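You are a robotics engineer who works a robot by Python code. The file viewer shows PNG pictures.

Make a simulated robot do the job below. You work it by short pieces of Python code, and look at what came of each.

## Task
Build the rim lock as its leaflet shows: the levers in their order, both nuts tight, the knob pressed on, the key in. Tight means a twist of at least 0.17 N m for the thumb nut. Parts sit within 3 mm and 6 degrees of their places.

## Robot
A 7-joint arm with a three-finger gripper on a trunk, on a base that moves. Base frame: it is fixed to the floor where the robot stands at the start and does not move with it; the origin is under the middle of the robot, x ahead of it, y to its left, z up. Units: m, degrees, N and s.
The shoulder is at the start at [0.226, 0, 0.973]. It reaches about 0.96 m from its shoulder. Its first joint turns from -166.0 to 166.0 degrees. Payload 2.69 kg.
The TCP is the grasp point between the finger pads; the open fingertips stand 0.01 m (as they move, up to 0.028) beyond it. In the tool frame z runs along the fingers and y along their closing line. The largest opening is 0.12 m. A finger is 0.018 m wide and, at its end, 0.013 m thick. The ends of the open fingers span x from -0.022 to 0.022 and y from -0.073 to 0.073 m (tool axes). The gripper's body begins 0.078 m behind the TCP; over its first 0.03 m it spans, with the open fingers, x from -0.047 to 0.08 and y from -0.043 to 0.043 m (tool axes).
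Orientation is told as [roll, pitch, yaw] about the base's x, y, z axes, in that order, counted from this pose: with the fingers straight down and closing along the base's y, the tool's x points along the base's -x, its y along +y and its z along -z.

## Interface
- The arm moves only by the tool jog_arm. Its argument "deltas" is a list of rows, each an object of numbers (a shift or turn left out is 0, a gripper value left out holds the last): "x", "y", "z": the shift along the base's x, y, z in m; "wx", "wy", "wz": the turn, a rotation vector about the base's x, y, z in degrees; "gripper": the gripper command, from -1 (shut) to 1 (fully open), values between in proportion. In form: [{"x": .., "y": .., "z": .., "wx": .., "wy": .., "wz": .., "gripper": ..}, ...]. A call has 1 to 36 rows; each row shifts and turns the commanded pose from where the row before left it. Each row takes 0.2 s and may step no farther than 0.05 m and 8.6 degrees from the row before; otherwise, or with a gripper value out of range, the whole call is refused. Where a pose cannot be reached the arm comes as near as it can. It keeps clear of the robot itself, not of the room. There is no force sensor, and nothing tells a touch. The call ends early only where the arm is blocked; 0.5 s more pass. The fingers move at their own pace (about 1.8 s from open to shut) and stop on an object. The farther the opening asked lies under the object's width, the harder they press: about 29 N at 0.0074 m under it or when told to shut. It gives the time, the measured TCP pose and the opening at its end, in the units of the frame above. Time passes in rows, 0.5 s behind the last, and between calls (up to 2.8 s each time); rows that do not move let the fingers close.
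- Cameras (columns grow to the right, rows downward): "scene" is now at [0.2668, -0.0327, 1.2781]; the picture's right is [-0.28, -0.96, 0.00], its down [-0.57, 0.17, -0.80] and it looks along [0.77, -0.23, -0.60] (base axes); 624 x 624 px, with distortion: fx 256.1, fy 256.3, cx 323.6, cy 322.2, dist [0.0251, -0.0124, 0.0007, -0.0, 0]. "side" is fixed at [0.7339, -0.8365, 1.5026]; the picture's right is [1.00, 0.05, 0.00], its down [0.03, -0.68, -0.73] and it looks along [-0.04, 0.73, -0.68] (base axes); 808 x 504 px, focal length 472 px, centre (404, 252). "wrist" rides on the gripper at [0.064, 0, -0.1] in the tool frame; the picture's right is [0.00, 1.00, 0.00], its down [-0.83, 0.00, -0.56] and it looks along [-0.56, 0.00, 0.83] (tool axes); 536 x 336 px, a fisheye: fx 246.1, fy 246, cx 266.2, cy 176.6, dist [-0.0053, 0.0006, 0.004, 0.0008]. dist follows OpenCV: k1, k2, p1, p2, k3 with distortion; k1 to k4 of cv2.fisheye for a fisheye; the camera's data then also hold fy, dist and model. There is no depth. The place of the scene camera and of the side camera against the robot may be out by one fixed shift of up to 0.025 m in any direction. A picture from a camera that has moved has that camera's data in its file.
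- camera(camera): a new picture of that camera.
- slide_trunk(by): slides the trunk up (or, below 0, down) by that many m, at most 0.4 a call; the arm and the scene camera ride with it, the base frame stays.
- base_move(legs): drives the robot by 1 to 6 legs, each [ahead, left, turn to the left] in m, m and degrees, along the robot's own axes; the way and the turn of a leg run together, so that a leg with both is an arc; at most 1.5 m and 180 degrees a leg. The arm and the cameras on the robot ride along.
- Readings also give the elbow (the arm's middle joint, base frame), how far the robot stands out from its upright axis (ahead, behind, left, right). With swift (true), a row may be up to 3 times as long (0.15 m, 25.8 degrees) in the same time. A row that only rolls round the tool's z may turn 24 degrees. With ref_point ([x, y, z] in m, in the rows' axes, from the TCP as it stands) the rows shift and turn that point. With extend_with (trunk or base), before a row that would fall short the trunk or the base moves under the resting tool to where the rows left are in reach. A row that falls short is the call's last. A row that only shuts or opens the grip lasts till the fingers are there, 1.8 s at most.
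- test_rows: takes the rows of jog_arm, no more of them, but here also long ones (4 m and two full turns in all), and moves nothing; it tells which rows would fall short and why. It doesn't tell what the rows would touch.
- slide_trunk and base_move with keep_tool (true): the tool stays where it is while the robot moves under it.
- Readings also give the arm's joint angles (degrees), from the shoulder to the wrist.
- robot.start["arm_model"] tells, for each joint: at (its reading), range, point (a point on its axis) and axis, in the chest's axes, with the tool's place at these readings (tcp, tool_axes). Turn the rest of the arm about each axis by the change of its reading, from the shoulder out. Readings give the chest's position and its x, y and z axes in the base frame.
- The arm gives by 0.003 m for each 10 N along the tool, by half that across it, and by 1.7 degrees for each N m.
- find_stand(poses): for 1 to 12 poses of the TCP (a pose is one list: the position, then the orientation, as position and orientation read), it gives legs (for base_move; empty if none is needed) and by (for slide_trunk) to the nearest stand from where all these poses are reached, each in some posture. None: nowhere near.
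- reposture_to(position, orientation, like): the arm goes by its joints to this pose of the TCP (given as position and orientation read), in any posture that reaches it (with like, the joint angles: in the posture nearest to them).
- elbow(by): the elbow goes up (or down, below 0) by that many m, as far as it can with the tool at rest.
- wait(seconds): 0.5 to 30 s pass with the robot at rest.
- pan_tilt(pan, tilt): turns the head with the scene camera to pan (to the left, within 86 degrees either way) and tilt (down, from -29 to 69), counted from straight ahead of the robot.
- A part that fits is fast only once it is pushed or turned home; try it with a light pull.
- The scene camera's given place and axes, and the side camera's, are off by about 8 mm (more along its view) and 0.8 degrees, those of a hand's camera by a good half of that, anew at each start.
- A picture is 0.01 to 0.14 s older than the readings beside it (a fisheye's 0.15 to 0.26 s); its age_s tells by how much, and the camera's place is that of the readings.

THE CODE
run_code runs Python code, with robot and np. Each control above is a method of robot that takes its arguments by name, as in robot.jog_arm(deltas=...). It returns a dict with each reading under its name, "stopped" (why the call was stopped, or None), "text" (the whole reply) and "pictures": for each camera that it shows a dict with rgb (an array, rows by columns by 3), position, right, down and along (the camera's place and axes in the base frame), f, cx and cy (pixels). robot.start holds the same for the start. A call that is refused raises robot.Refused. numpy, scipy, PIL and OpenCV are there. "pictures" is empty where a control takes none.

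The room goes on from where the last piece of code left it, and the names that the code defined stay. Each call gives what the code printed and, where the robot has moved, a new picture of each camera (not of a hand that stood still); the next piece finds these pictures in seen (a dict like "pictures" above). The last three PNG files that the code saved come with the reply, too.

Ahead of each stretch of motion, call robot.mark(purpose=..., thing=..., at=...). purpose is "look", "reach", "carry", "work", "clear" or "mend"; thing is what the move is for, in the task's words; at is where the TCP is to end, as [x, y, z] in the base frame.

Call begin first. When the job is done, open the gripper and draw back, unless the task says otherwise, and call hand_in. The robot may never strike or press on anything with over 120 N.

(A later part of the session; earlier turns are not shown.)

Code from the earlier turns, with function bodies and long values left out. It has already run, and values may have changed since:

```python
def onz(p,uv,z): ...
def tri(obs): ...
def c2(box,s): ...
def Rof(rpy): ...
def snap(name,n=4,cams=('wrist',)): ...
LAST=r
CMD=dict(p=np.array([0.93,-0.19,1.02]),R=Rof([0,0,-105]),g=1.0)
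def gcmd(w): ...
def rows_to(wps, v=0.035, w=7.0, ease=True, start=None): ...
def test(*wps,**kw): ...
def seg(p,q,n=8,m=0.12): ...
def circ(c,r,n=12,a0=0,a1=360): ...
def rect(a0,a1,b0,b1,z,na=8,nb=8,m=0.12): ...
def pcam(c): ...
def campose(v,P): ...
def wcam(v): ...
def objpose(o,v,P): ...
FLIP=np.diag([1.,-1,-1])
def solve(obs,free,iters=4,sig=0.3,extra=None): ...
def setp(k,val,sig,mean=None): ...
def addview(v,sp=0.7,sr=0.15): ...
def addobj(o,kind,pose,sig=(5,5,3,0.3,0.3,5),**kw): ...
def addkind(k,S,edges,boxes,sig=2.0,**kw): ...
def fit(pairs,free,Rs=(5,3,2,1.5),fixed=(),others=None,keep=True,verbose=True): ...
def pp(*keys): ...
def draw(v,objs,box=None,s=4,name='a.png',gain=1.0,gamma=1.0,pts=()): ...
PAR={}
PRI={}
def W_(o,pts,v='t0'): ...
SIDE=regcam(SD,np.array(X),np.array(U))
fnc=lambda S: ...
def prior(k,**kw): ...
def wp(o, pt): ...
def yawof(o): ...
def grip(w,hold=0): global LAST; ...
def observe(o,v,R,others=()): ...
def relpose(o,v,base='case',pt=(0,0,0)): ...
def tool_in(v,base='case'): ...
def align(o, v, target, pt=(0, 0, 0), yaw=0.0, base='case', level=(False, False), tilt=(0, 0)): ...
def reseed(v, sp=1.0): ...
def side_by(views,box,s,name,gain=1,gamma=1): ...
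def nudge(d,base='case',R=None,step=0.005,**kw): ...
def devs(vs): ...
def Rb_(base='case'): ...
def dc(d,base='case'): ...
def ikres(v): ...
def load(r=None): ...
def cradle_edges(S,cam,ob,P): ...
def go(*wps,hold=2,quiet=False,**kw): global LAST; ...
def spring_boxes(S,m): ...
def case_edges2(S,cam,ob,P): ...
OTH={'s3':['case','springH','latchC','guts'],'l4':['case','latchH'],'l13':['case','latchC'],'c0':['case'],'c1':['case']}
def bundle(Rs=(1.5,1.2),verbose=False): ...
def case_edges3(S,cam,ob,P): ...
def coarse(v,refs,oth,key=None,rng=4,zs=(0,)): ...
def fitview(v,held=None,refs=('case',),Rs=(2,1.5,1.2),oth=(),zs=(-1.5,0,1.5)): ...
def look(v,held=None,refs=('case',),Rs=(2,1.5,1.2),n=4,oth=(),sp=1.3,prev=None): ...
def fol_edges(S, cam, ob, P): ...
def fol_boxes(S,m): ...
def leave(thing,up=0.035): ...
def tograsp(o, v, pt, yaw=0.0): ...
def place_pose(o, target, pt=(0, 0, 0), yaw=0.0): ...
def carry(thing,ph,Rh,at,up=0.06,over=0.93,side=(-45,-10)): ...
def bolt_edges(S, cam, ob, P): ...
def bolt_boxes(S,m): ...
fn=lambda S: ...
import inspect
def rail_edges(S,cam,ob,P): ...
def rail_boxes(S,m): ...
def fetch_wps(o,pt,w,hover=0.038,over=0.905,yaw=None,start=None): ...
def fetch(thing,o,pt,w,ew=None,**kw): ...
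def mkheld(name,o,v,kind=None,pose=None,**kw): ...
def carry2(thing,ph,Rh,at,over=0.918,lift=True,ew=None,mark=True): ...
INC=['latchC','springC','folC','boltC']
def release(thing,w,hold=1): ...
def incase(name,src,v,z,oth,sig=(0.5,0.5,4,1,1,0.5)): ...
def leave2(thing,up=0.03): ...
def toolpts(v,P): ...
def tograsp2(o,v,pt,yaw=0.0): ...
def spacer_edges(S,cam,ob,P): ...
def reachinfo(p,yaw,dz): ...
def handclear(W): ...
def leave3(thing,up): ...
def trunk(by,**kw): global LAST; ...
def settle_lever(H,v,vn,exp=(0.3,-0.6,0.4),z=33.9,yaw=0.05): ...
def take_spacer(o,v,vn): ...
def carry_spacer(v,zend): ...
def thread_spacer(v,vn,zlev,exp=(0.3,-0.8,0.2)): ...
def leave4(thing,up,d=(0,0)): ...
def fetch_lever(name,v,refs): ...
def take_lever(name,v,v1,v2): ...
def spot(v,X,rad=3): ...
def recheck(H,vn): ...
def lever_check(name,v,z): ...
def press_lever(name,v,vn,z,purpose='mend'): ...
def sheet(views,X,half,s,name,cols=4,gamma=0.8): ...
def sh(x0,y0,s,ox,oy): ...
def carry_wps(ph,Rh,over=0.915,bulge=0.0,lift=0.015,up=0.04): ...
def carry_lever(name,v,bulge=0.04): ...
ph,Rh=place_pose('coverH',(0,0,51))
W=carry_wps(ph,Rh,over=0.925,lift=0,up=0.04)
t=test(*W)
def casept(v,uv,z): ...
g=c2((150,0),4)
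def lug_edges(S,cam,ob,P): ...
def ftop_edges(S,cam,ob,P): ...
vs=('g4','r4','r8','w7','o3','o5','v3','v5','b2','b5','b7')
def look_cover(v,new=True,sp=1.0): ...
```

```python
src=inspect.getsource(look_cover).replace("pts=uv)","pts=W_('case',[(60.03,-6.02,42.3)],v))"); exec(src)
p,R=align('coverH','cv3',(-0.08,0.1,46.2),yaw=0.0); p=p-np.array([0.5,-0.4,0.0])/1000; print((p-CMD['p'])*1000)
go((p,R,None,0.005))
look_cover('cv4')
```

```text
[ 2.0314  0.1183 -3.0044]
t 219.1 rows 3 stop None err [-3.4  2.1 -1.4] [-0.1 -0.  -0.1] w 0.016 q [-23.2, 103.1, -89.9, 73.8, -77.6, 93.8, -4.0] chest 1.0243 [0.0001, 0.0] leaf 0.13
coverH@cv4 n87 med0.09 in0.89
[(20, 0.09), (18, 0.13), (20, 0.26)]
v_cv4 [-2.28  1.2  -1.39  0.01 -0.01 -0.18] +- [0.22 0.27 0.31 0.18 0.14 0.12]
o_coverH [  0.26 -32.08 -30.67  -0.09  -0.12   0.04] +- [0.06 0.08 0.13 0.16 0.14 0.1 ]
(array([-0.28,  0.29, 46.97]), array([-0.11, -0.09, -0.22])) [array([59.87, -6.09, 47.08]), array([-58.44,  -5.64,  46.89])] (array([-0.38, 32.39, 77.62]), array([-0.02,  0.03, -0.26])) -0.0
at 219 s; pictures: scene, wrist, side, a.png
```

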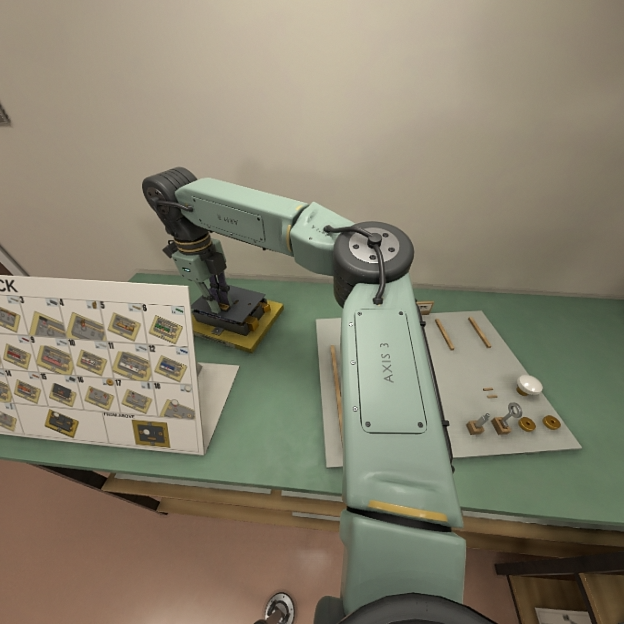

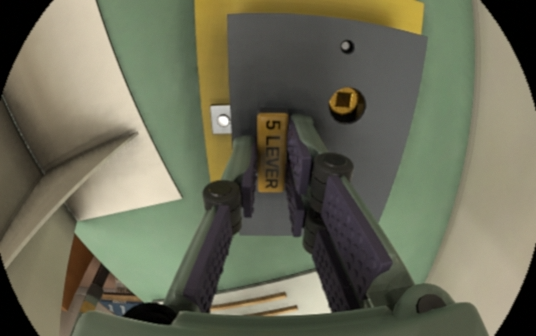

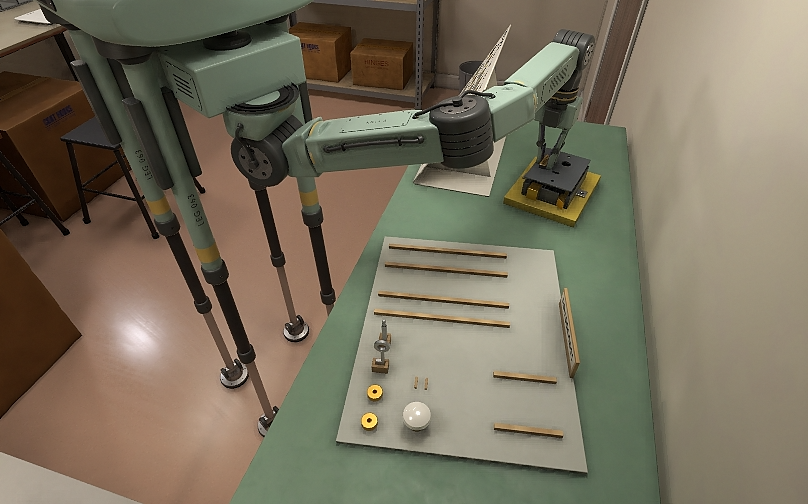

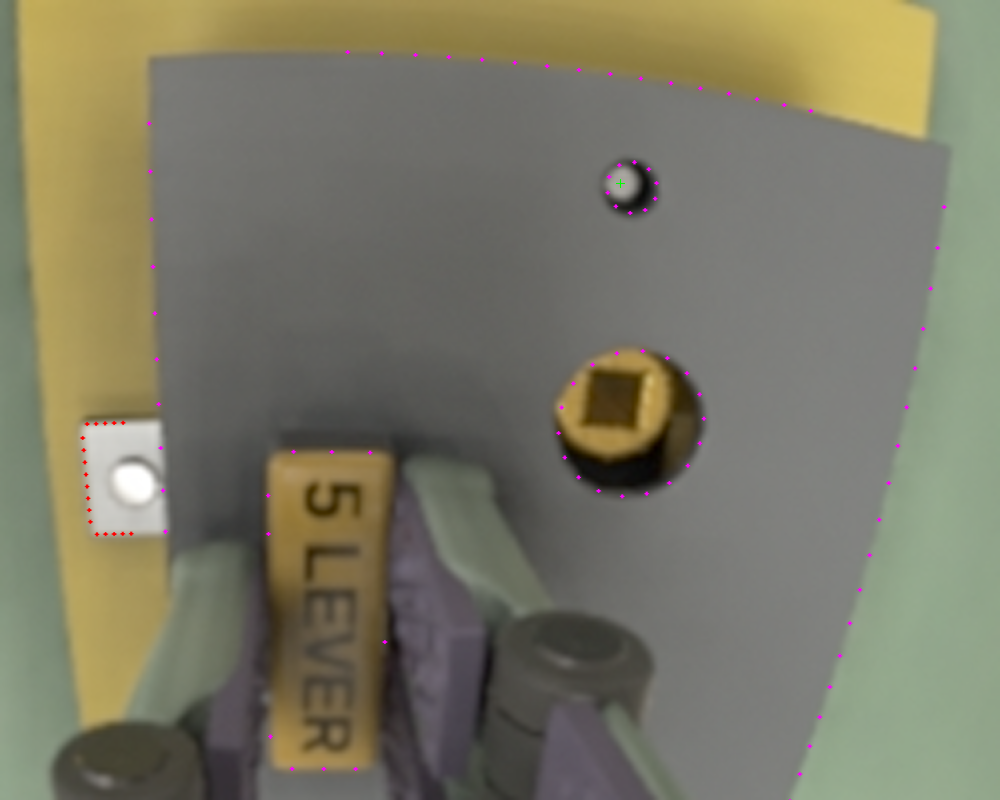

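```python
p,R=align('coverH','cv4',(-0.08,0.15,39.5),yaw=-0.05); print((p-CMD['p'])*1000)
go((p,R,None,0.003))
look_cover('cv5')
```

```text
[ 0.1796  0.0315 -7.4672]
t 220.2 rows 5 stop None err [-2.   2.6 -1. ] [-0.1  0.   0.2] w 0.016 q [-23.2, 102.5, -90.3, 73.7, -77.9, 93.3, -4.7] chest 1.0243 [0.0002, 0.0] leaf 0.13
coverH@cv5 n87 med0.08 in0.86
[(18, 0.1), (18, 0.06), (20, 0.2)]
v_cv5 [-1.54  1.11 -1.56 -0.    0.    0.06] +- [0.19 0.24 0.3  0.18 0.15 0.12]
o_coverH [  0.3  -32.07 -30.63  -0.09  -0.13   0.08] +- [0.07 0.08 0.13 0.17 0.14 0.1 ]
(array([ 0.36, -0.53, 39.36]), array([-0.11, -0.08,  0.23])) [array([60.56, -6.44, 39.45]), array([-57.75,  -6.91,  39.3 ])] (array([ 0.  , 31.55, 69.98]), array([-0.02,  0.05,  0.15])) -2.4
at 220 s; pictures: scene, wrist, side, a.png
```

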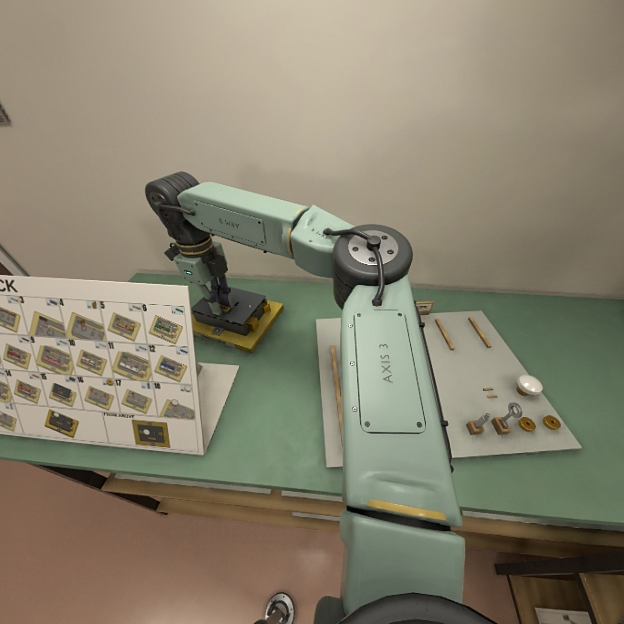

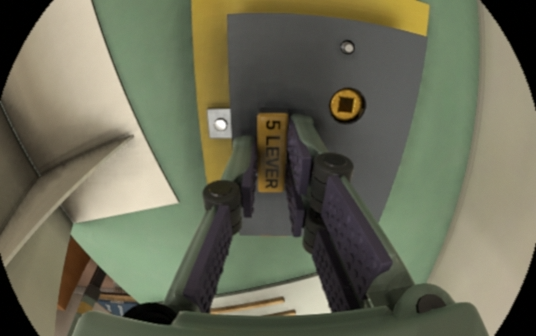

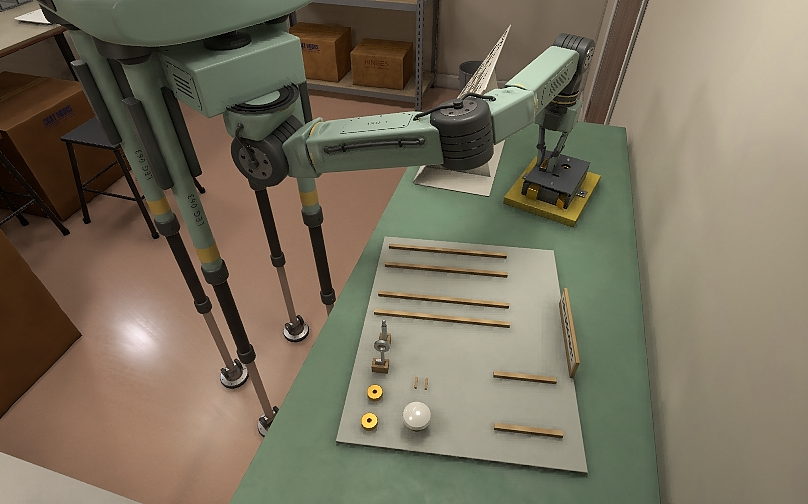

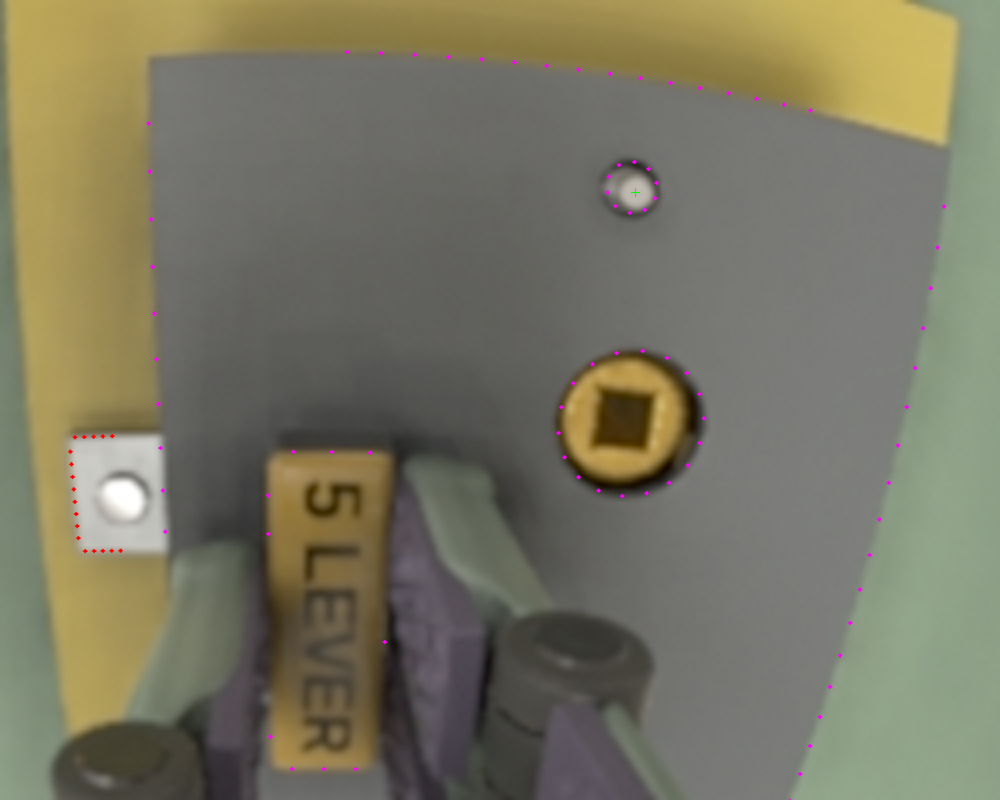

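```python
p,R=align('coverH','cv5',(0.0,0.0,32.0),yaw=0.05); print((p-CMD['p'])*1000)
go((p,R,None,0.003))
look_cover('cv6')
```

```text
[-0.5888  0.0373 -7.362 ]
t 221.3 rows 5 stop None err [-0.4  2.5 -0.6] [-0.1  0.   0.4] w 0.016 q [-23.2, 102.0, -90.6, 73.9, -78.3, 92.9, -4.6] chest 1.0244 [-0.0001, 0.0] leaf 0.129
coverH@cv6 n85 med0.10 in0.89
[(38, 0.08), (18, 0.14), (20, 0.13)]
v_cv6 [-0.92  1.13 -0.43 -0.02  0.03  0.18] +- [0.17 0.18 0.2  0.14 0.11 0.1 ]
o_coverH [  0.42 -32.06 -30.68   0.28  -0.18   0.07] +- [0.07 0.08 0.13 0.15 0.14 0.1 ]
(array([ 0.49, -0.51, 33.08]), array([ 0.28, -0.1 ,  0.17])) [array([60.68, -6.48, 33.16]), array([-57.62,  -6.83,  32.95])] (array([ 0.06, 31.55, 63.76]), array([-0.  ,  0.08,  0.09])) 4.7
at 221 s; pictures: scene, wrist, side, a.png
```

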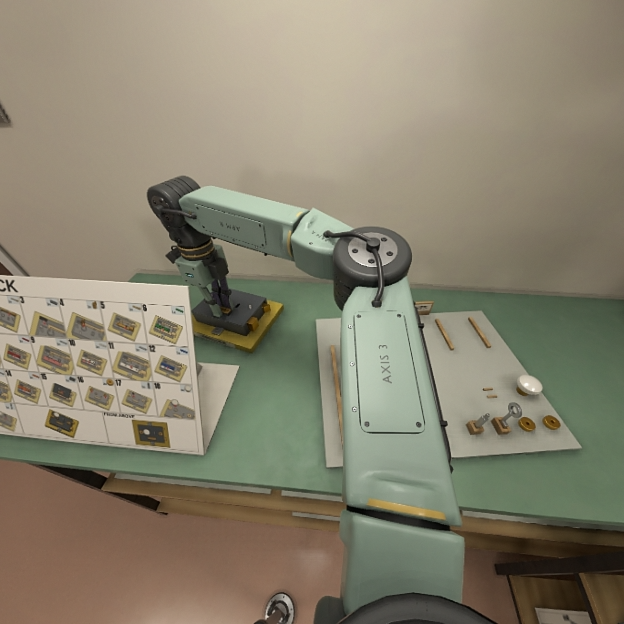

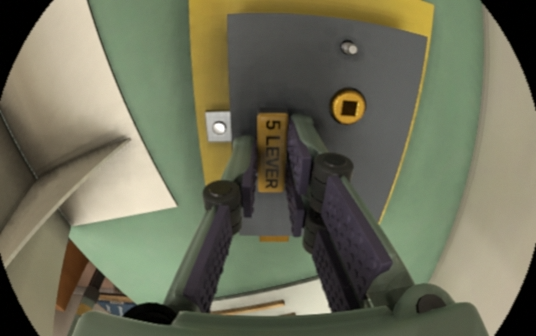

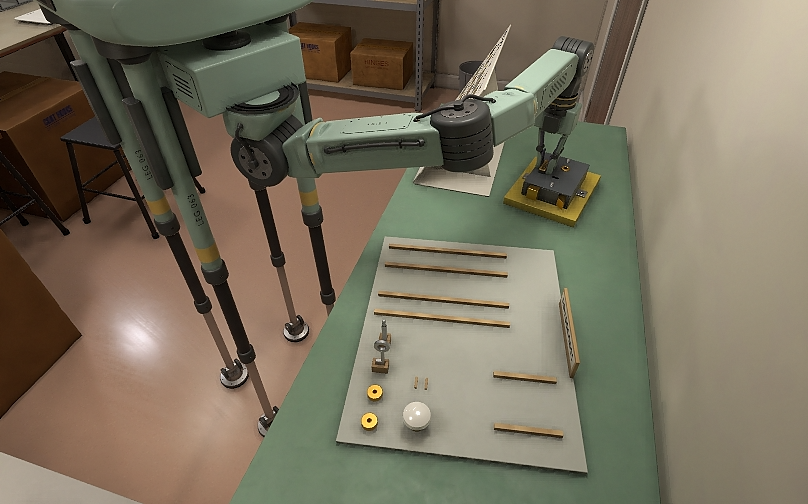

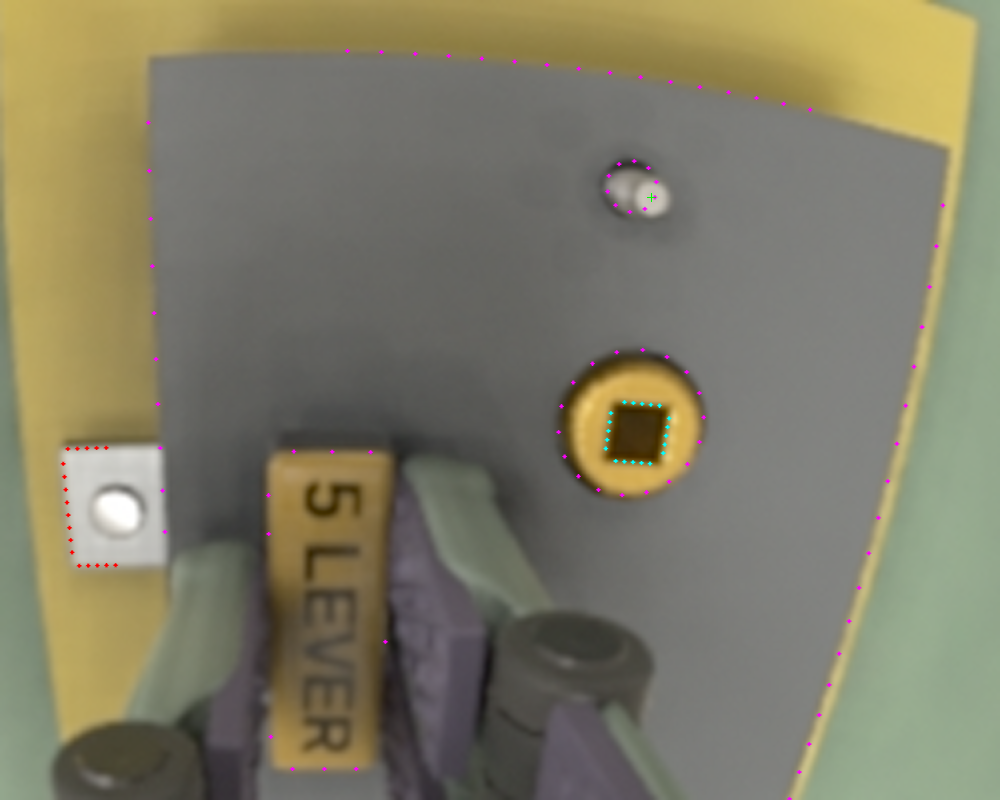

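```python
release('cover',0.026)
addobj('coverC','cover',(0.4,-0.4,33.1,0,0,0.15),(0.7,0.7,0.7,0.3,0.3,0.4),on='case',fm=0.5)
snap('cv7'); addview('cv7',0.8,0.2); PAR['v_cv7'][:]=PAR['v_cv6']; PRI['v_cv7'][0][:3]=PAR['v_cv6'][:3]
for R_ in (3,2,1.2):
    obs=[observe('case','cv7',R_,['case','coverC']),observe('lug','cv7',R_,[]),observe('ftop','cv7',R_,[]),observe('coverC','cv7',R_,['coverC'])]
    res=solve([o for o in obs if o is not None],['v_cv7','o_coverC'],iters=3,sig=0.5)
pp('v_cv7','o_coverC')
sheet(['cv0','cv2','u0','p4','q0','g0','l1','l2'],(700,-470,820),60,3,'a.png')
sheet(['s0','s1','p3','cv1','u1','q1','g3','l3'],(700,-470,820),60,3,'b.png')
for uv in ((627,128),(645,300),(665,500)): print(onz(SIDE,np.array(uv,float),0.80))
```

```text
t 222.3 grip 0.0254 None err [-0.8  2.7 -0.7]
v_cv7 [-1.15  1.38 -0.48  0.04 -0.07 -0.19] +- [0.16 0.17 0.2  0.14 0.11 0.1 ]
o_coverC [ 0.54 -0.47 32.95  0.04 -0.05  0.13] +- [0.17 0.16 0.27 0.2  0.21 0.18]
[[1.3463 0.4643 0.8   ]]
[[ 1.1846 -0.2159  0.8   ]]
[[ 1.0962 -0.5828  0.8   ]]
at 222 s; pictures: scene, wrist, side, a.png, b.png
```

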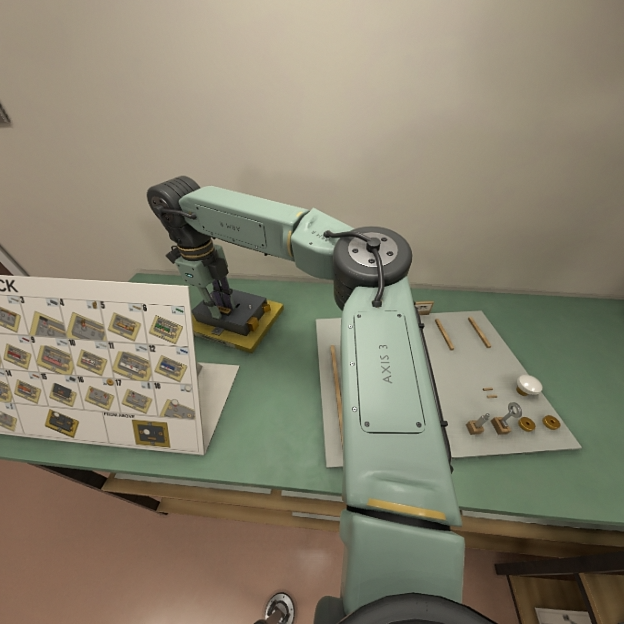

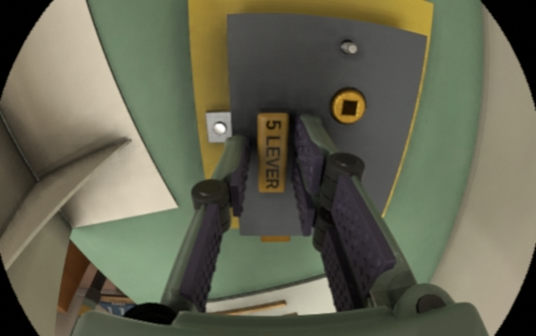

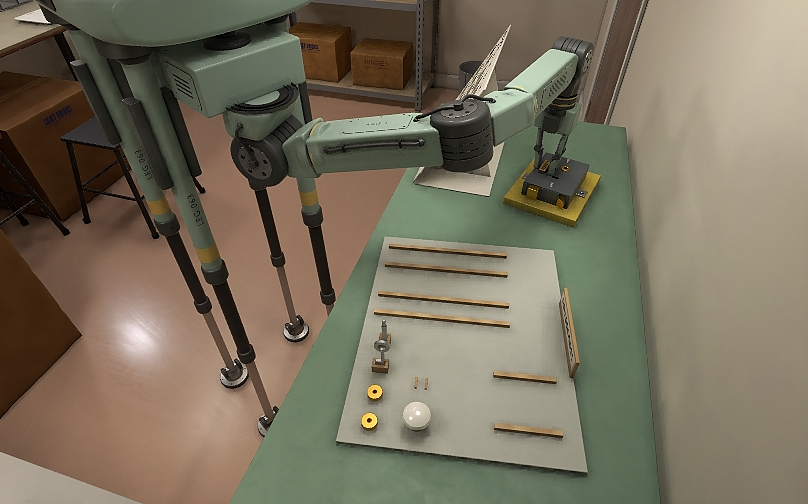

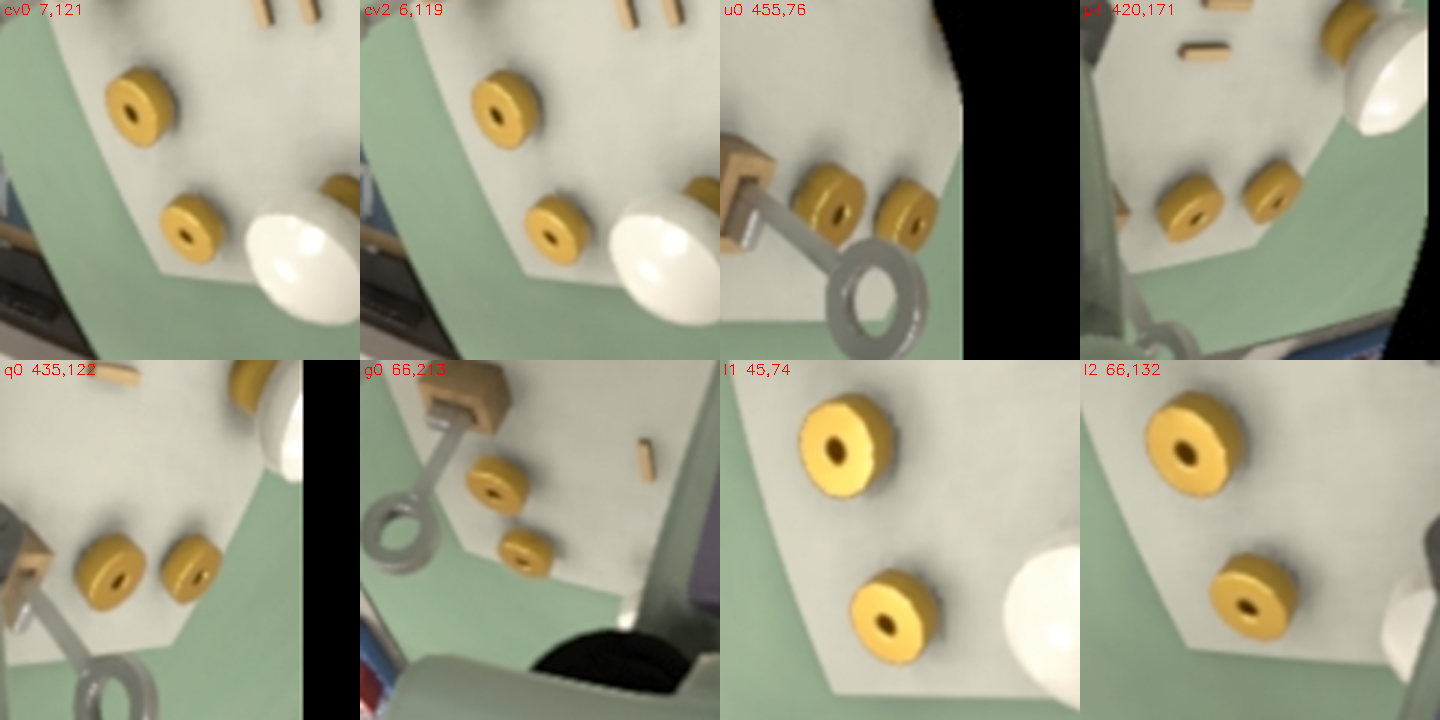

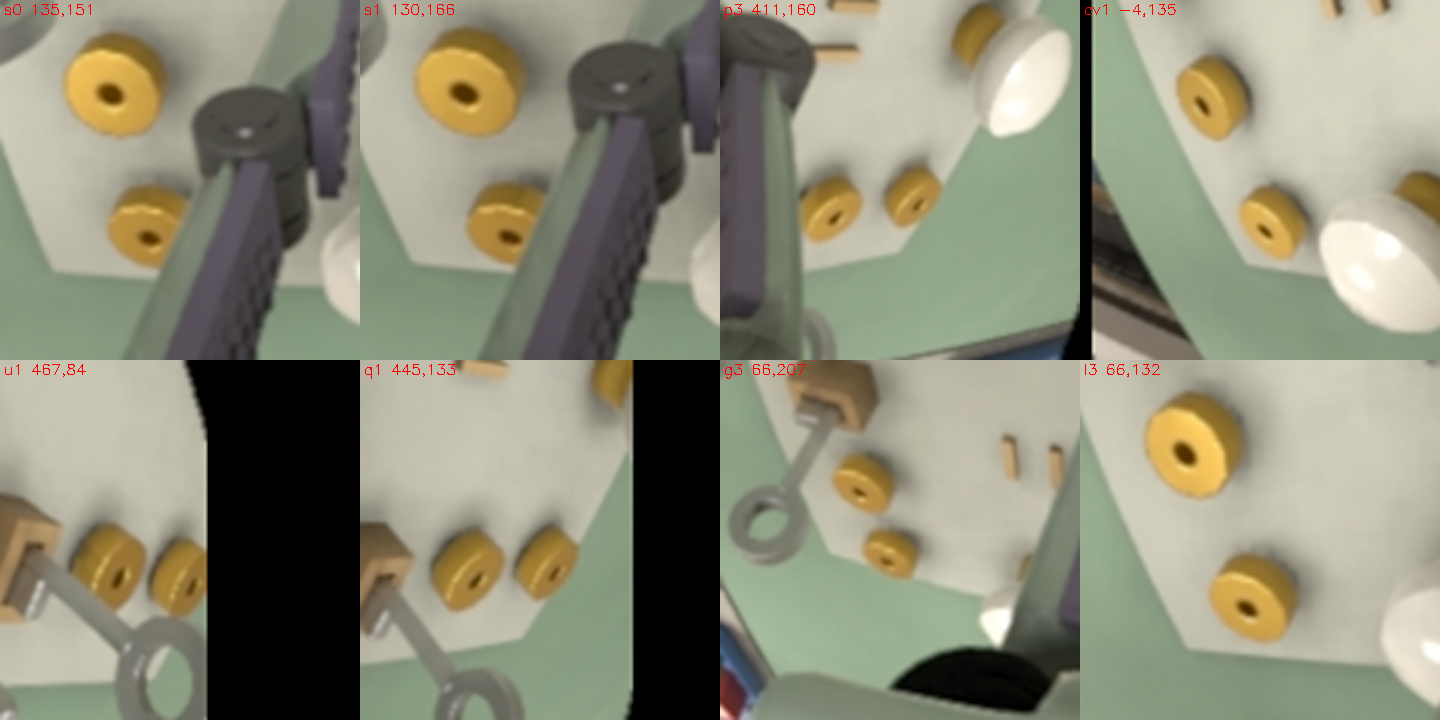

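```python
G={'cv0':sh(7,121,3,0,0),'u0':sh(455,76,3,720,0),'p4':sh(420,171,3,1080,0),'q0':sh(435,122,3,0,360),'g0':sh(66,213,3,360,360),'l1':sh(45,74,3,720,360),'l2':sh(66,132,3,1080,360)}
n1={'cv0':(131,113),'u0':(840,214),'p4':(1194,217),'q0':(118,581),'g0':(492,493),'l1':(835,450),'l2':(1186,453)}
n2={'cv0':(185,236),'u0':(917,225),'p4':(1279,201),'q0':(199,577),'g0':(521,562),'l1':(885,624),'l2':(1248,607)}
NP=[]
for d in (n1,n2):
    X,e=tri([(wcam(v),G[v](*q)) for v,q in d.items()]); NP.append(X*1000); print(X*1000,np.round(e,1))
def nut_edges(S,cam,ob,P):
    R,h=S['R'],S['h']; a=np.degrees(np.arctan2(cam[1],cam[0])); dd=max(np.hypot(cam[0],cam[1]),R+1e-3); b=np.degrees(np.arccos(R/dd))
    return [circ((0,0,-0.5),R,22,a+b+4,a+360-b-4),circ((0,0,-h),R,12,a-b+4,a+b-4),circ((0,0,0),S['r'],14)]
addkind('nut',dict(R=13,h=10,r=3.3),nut_edges,lambda S,m:[],sig=2.0)
addobj('nut1','nut',np.r_[NP[0],0,0,85.6],(2,2,2,0.05,0.05,0.01),fm=0.5); addobj('nut2','nut',np.r_[NP[1],0,0,85.6],(2,2,2,0.05,0.05,0.01),fm=0.5)
prs=[(o,v) for o in ('nut1','nut2') for v in ('cv0','cv1','cv2','p4','q0','q1','g0','l1','l2','l3')]+[('nut1','s0'),('nut1','s1')]
fit(prs,['o_nut1','o_nut2','s_nut'],Rs=(2.5,1.5,1.2),others={v:[] for _,v in prs},keep=False); pp('o_nut1','o_nut2','s_nut')
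draw('s1',['nut1'],box=(135,165,195,225),s=12,name='a.png'); draw('l1',['nut1','nut2'],box=(60,75,140,190),s=8,name='b.png')
```

```text
[ 687.3951 -443.9963  818.3065] [0.6 1.1 1.  0.4 0.8 0.6 0.3]
[ 684.2053 -491.4419  819.0201] [0.6 0.8 0.8 0.4 0.9 0.6 0.2]
nut1@cv0 n48 med0.29 in0.65 | nut1@cv1 n47 med0.73 in0.32 | nut1@cv2 n38 med0.58 in0.47 | nut1@p4 n44 med0.29 in0.75 | nut1@q0 n46 med0.26 in0.89 | nut1@q1 n48 med0.26 in0.88 | nut1@g0 n42 med0.26 in0.90 | nut1@l1 n45 med0.31 in0.64 | nut1@l2 n44 med0.43 in0.52 | nut1@l3 n43 med0.52 in0.49 | nut2@cv0 n47 med0.41 in0.64 | nut2@cv1 n47 med0.74 in0.17 | nut2@cv2 n35 med0.62 in0.40 | nut2@p4 n48 med0.29 in0.71 | nut2@q0 n46 med0.26 in0.91 | nut2@q1 n28 med0.18 in0.93 | nut2@g0 n42 med0.22 in0.83 | nut2@l1 n46 med0.36 in0.61 | nut2@l2 n43 med0.36 in0.81 | nut2@l3 n44 med0.39 in0.64 | nut1@s0 n44 med0.31 in0.57 | nut1@s1 n42 med0.25 in0.71
o_nut1 [ 686.94 -444.62  818.17    0.      0.02   85.6 ] +- [0.08 0.07 0.08 0.05 0.05 0.01]
o_nut2 [ 683.05 -492.72  818.03    0.      0.01   85.6 ] +- [0.13 0.13 0.12 0.05 0.05 0.01]
s_nut {'R': 12.44, 'h': 10.95, 'r': 2.95}
at 222 s; pictures: a.png, b.png
```

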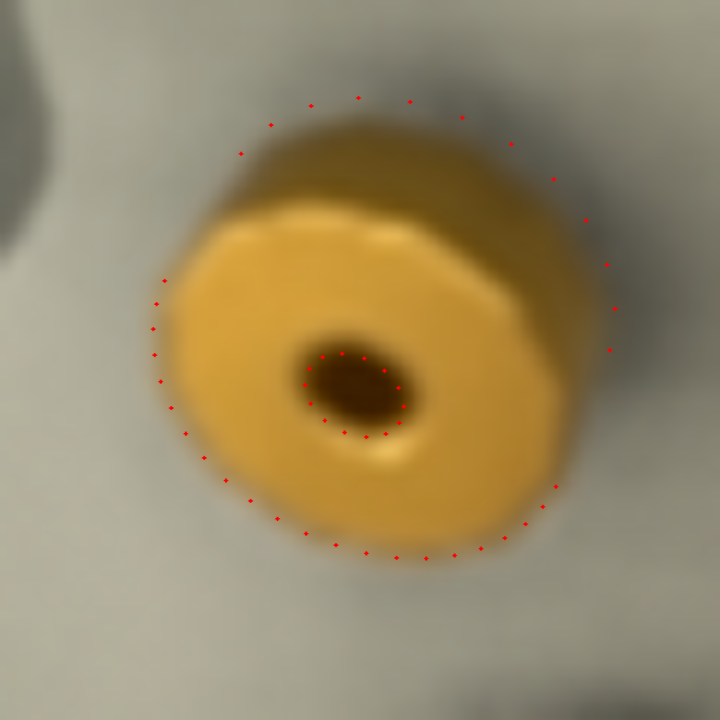

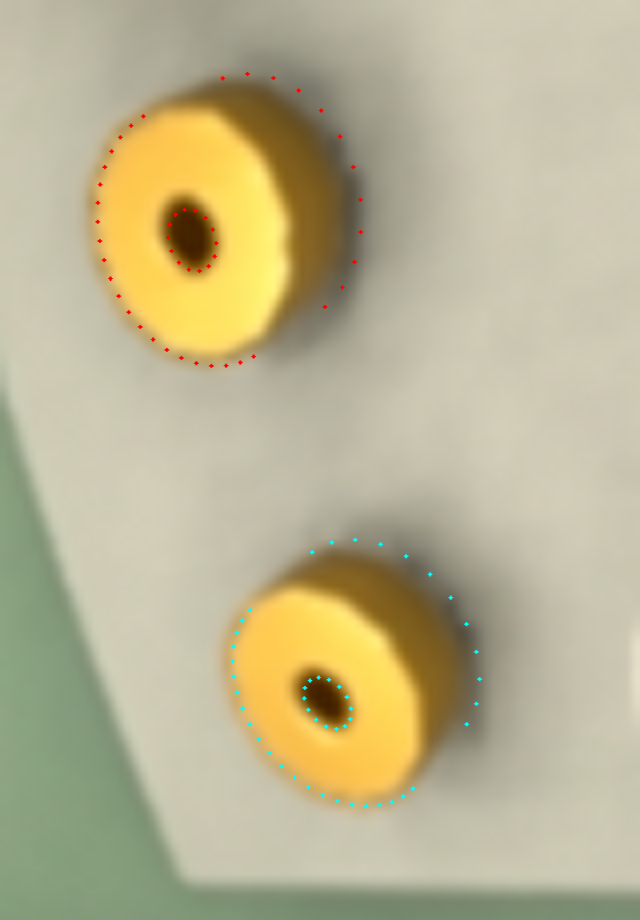

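```python
prior('nut',h=(10,0.3)); PAR['s_nut'][1]=10
for o in ('nut1','nut2'): PAR['o_'+o][2]=817.3; PRI['o_'+o][0][2]=817.3; PRI['o_'+o][1][2]=0.7
pn=wp('nut1',(0,0,0))-np.array([-0.001,0.002,-0.0015]); yw=yawof('nut1')
sv=dict(CMD); CMD['p']=CMD['p']+[-0.003,-0.006,0.03]
W=[((0.93,-0.12,0.925),-108,gcmd(0.035),0.047),((0.755,-0.42,0.925),yw-1,None,0.047),(pn+[0.008,0.002,0.075],yw,None,0.04),(pn+[0,0,0.040],None,None,0.022)]
print(handclear(W)); p0=CMD['p'].copy(); CMD.update(sv)
t=test((p0,None,None,0.02),*W,(pn+[0,0,0.022],None,None,0.01))
if 'every row' in t['text']:
    leave2('cover',0.03)
    robot.mark(purpose='reach',thing='thumb nut',at=[float(v) for v in pn+[0,0,0.0225]]); go(*W)
    look('n0',None,('cradle','nut2') if False else ('cradle','nut1','nut2'),oth=(),sp=1.5)
    print(tool_in('n0','nut1'),load())
    draw('n0',['cradle','nut1','nut2'],box=(150,0,430,300),s=3.5,name='a.png')
```

```text
(array([0.166, 0.161]), 19)
every row is in reach
t 227.6 rows 21 stop None err [-0.6  2.9 -1.2] [-0.  -0.1 -0.1] w 0.0346 q [77.3, 93.7, -81.9, 115.9, -83.1, 95.6, -86.9] chest 1.0254 [0.0, 0.0] leaf 0.376
cradle@n0 n20 med0.09 in0.90 | nut1@n0 n46 med0.21 in0.89 | nut2@n0 n48 med0.25 in0.83
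v_n0 [-1.53  3.01 -0.66  0.25 -0.09 -0.24] +- [0.16 0.17 0.24 0.15 0.16 0.1 ]
(array([ 0.95,  0.61, 40.84]), array([-0.07, -0.28, -0.24])) 2.4
at 228 s; pictures: scene, wrist, side, a.png
```

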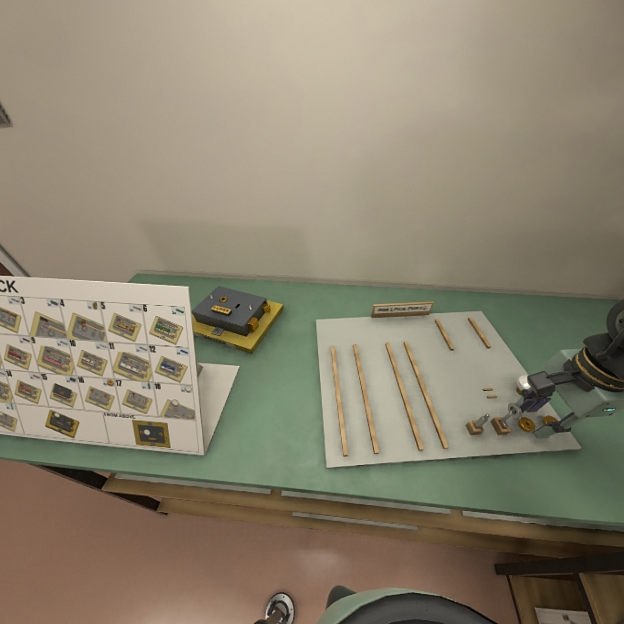

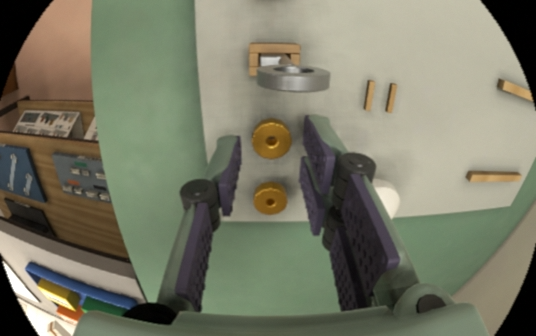

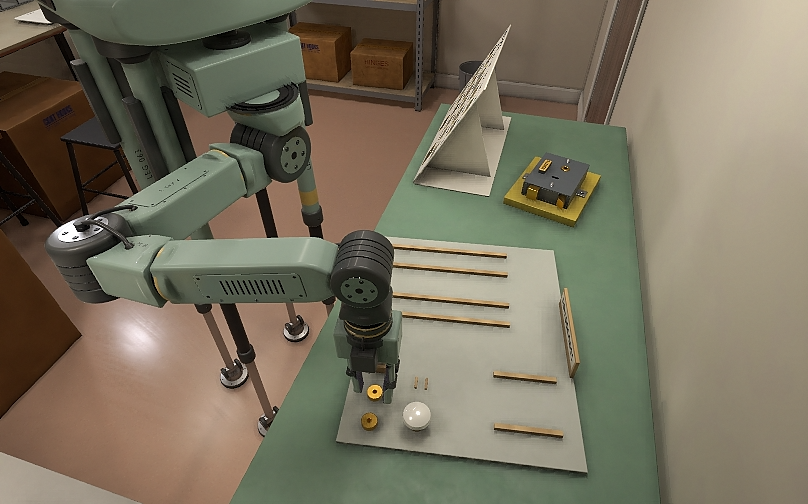

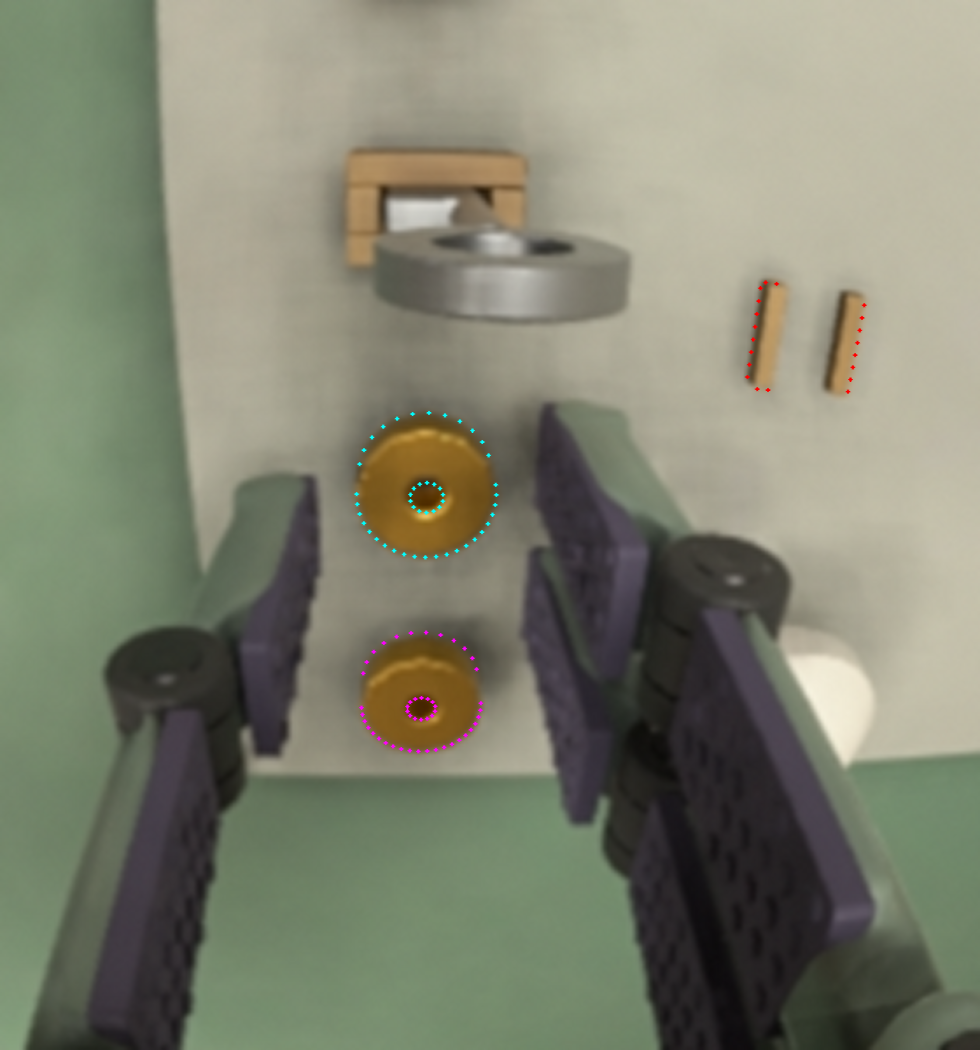

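```python
snap('n0',4,('side','scene'))
p,R=tograsp2('nut1','n0',(0,0,22.8)); print((p-CMD['p'])*1000)
go((p,R,None,0.008),hold=1,quiet=True); grip(0.019,hold=1)
snap('n1'); addview('n1',0.8,0.2); fitview('n1',None,('cradle','nut2')); print(tool_in('n1','nut1'),load())
mkheld('nutH','nut1','n1',sig=(2,2,0.5,0.3,0.3,0.01))
draw('n1',['nutH'],box=(230,110,320,200),s=10,name='a.png')
```

```text
[  0.5345  -1.0021 -18.0374]
t 230.0 grip 0.0242 None err [-1.2  1.8 -1.7]
cradle@n1 n20 med0.12 in0.95 | nut2@n1 n45 med0.21 in0.87
v_n1 [-1.7   2.94 -1.91  0.3  -0.09 -0.12] +- [0.16 0.2  0.2  0.18 0.17 0.11]
(array([-0.08,  0.16, 21.56]), array([-0.06, -0.32,  0.12])) 2.4
nutH@n1 n40 med0.16 in0.95
o_nutH [ -0.41  -0.67 -21.71   0.06   0.34  -0.12] +- [0.26 0.09 0.41 0.3  0.3  0.01]
at 230 s; pictures: scene, wrist, side, a.png
```

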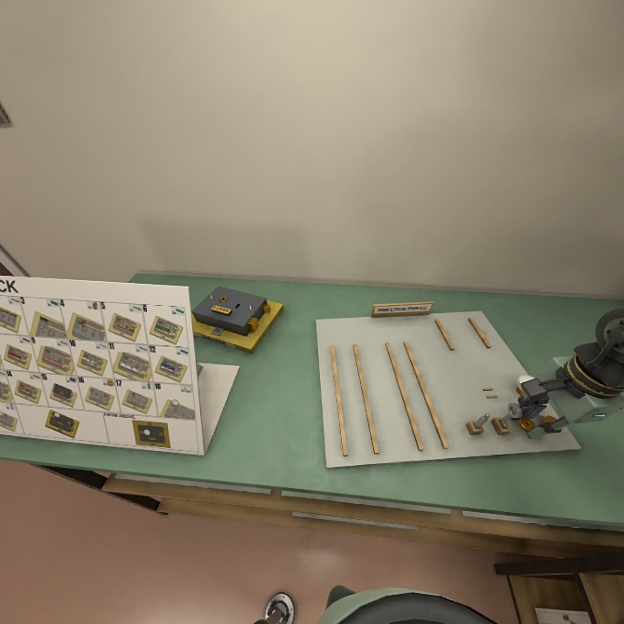

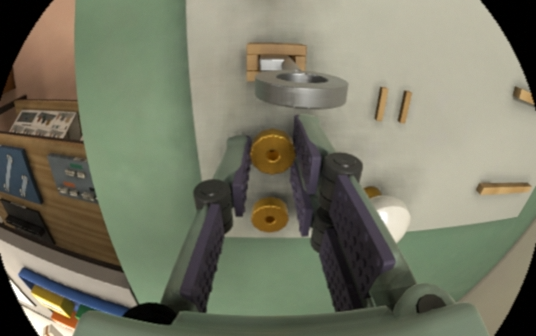

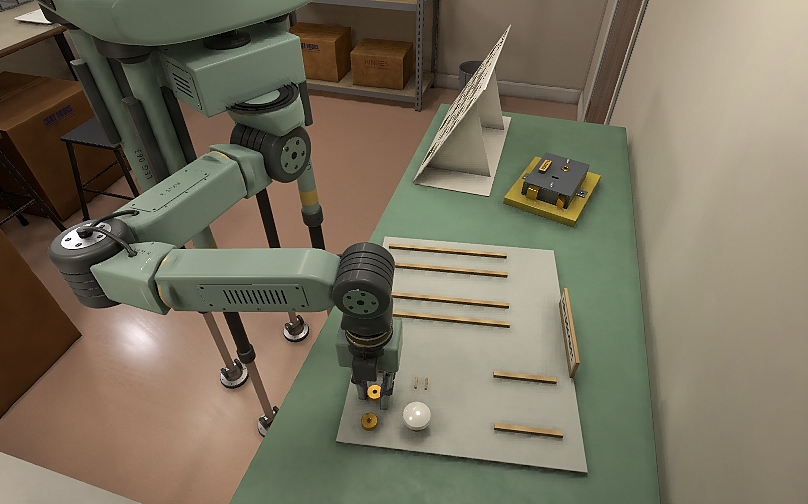

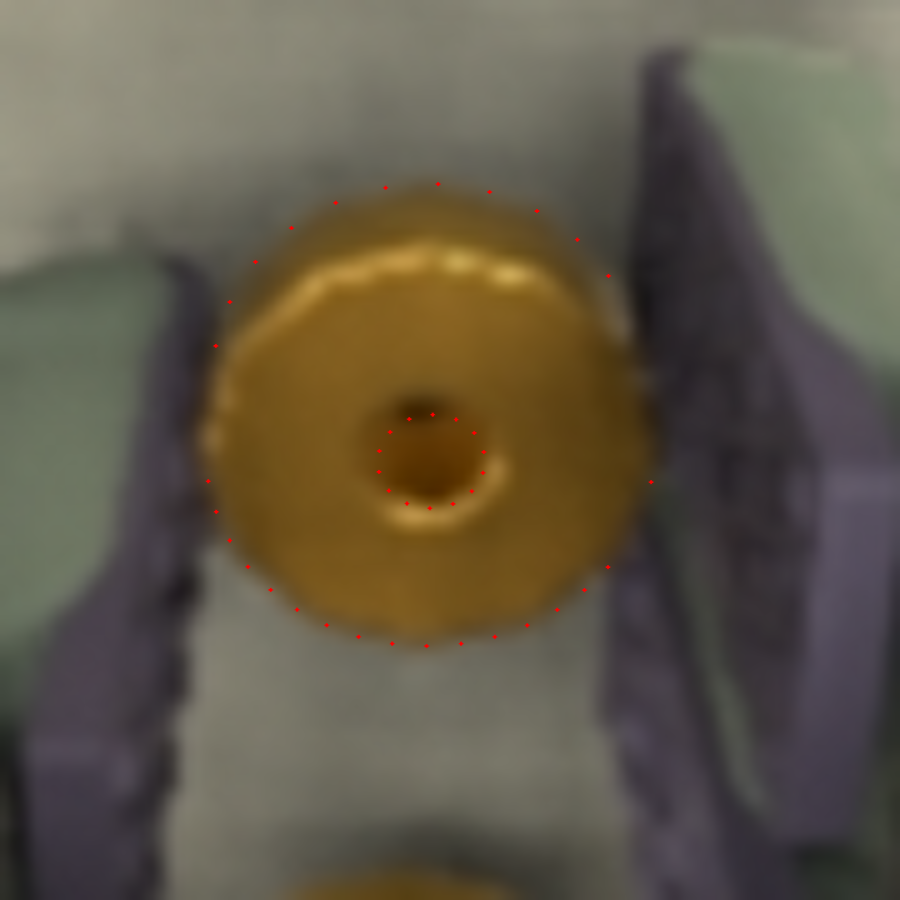

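```python
ST={'far':(60.03,-6.02),'near':(-58.14,-6.02)}
def nut_cmd(H,stud,ztop,yaw,dev=(-0.001,0.0013,-0.0018)):
    Rt=Rof([0,0,yaw]); return wp('case',(*ST[stud],ztop))-Rt@FLIP@PAR['o_'+H][:3]/1000-np.array(dev),Rt
p0=CMD['p'].copy()
for Y in (40,34,28):
    ph,Rh=nut_cmd('nutH','far',58,Y)
    W=[(p0+[0,0,0.02],None,None,0.02),(p0+[0.012,0,0.058],None,None,0.04),((0.755,-0.42,0.925),-85,None,0.047),((0.95,-0.13,0.928),-30,None,0.047),(np.r_[ph[:2]-[0.018,0.036],0.926],Y-8,None,0.047),(np.r_[ph[:2]-[0.003,0.005],0.918],Y,None,0.04),(ph,None,None,0.02)]
    rows,_=rows_to(W,w=8.4); t=robot.test_rows(deltas=rows); print(Y,len(rows),t['text'])
print(handclear(W))
```

```text
40 23 would fall short: row 21 (row 21: joint 7 at its end (1 is at the shoulder); short by 0.009 m and 2.0 degrees; another posture of the arm reaches the last pose; with extend_with the robot looks for a place from which the rows are in reach)
34 22 every row is in reach
28 22 every row is in reach
(array([0.13 , 0.195]), 24)
at 230 s; pictures: scene, wrist, side
```

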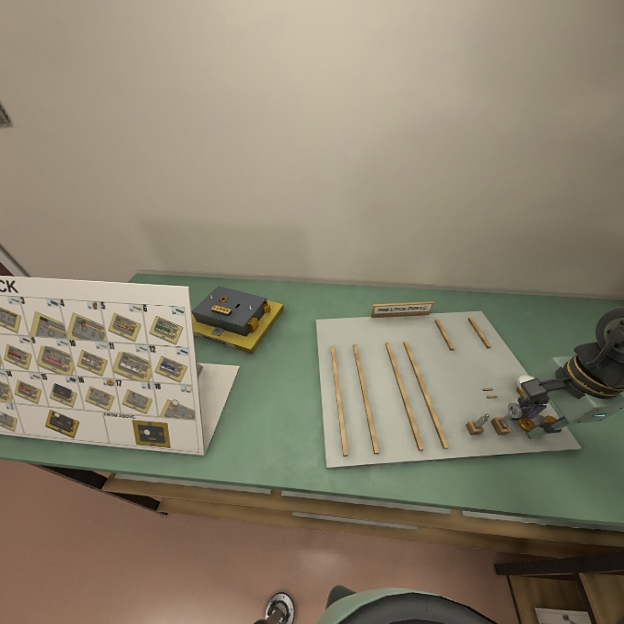

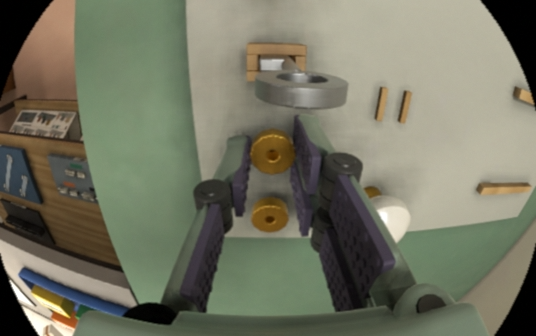

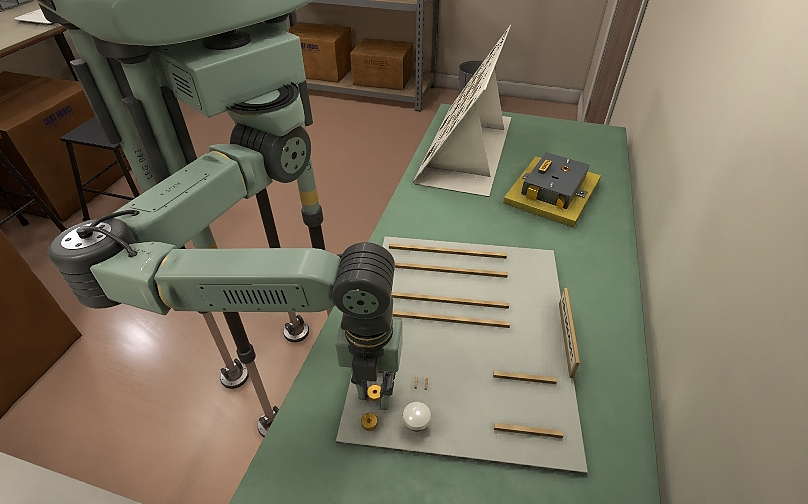

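```python
Y=22; ph,Rh=nut_cmd('nutH','far',58,Y); at,_=nut_cmd('nutH','far',50,Y)
W=[(p0+[0,0,0.02],None,None,0.02),(p0+[0.012,0,0.058],None,None,0.04),((0.755,-0.42,0.925),-85,None,0.047),((0.96,-0.13,0.928),-36,None,0.047),(np.r_[ph[:2]-[0.016,0.037],0.926],Y-8,None,0.047),(np.r_[ph[:2]-[0.003,0.005],0.918],Y,None,0.04),(ph,None,None,0.02)]
robot.mark(purpose='carry',thing='thumb nut',at=[float(x) for x in at]); go(*W,w=8.4)
REFS=['case','coverC','lug','ftop']
def look2(v,held=None,extra=(),sp=1.3,n=4,coarse_=True,oth=(),show=True):
    snap(v,n); addview(v,sp,0.25); d=(np.array(LAST['position'])-CMD['p'])*1000-[0,1.3,0]
    PAR['v_'+v][:3]=d; PRI['v_'+v][0][:3]=d
    O=['case','coverC']+([held] if held else [])+list(oth); OTH[v]=O
    if coarse_: coarse(v,('case','coverC'),O,rng=3,zs=(-1.5,0,1.5))
    for R_ in (2,1.5,1.2):
        obs=[observe('case',v,R_,O),observe('coverC',v,R_,[o for o in O if o!='case'])]+[observe(o,v,R_,[q for q in O if q not in('case','coverC')]) for o in extra]; obs=[o for o in obs if o is not None and len(o['idx'])]
        res=solve(obs,['v_'+v],iters=3,sig=0.5)
    if show: print([(o['o'],len(r),float(np.median(np.abs(r)).round(2))) for o,r in zip(obs,res)]); pp('v_'+v)
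    if held: fit([(held,v)],['o_'+held],Rs=(2.5,1.5,1.2),others={v:[]},keep=False,verbose=show); pp('o_'+held)
look2('n2','nutH',('ftop',))
print(relpose('nutH','n2'),relpose('nutH','n2',pt=(0,0,-10))[0],tool_in('n2'),load())
draw('n2',['case','coverC','nutH','ftop'],box=(110,0,430,280),s=3.5,name='a.png',gamma=0.8)
```

```text
t 234.9 rows 24 stop None err [-1.7  2.8 -1.7] [-0.2 -0.1  0.1] w 0.0242 q [-37.8, 100.4, -89.6, 46.9, -82.8, 97.4, -157.6] chest 1.0241 [0.0, -0.0001] leaf 0.108
[('case', 46, 0.15), ('coverC', 79, 0.29), ('ftop', 20, 0.19)]
v_n2 [-2.08  0.79 -1.14 -0.18 -0.15 -0.12] +- [0.17 0.16 0.2  0.1  0.12 0.09]
nutH@n2 n39 med0.21 in0.85
o_nutH [ -0.09  -0.43 -21.49   0.06   0.37  -0.12] +- [0.29 0.1  0.45 0.3  0.29 0.01]
(array([58.64, -5.4 , 58.88]), array([  0.33,   0.41, 140.87])) [58.66 -5.49 48.88] (array([58.34, -5.59, 80.37]), array([  0.27,   0.04, 140.98])) 2.4
at 235 s; pictures: scene, wrist, side, a.png
```

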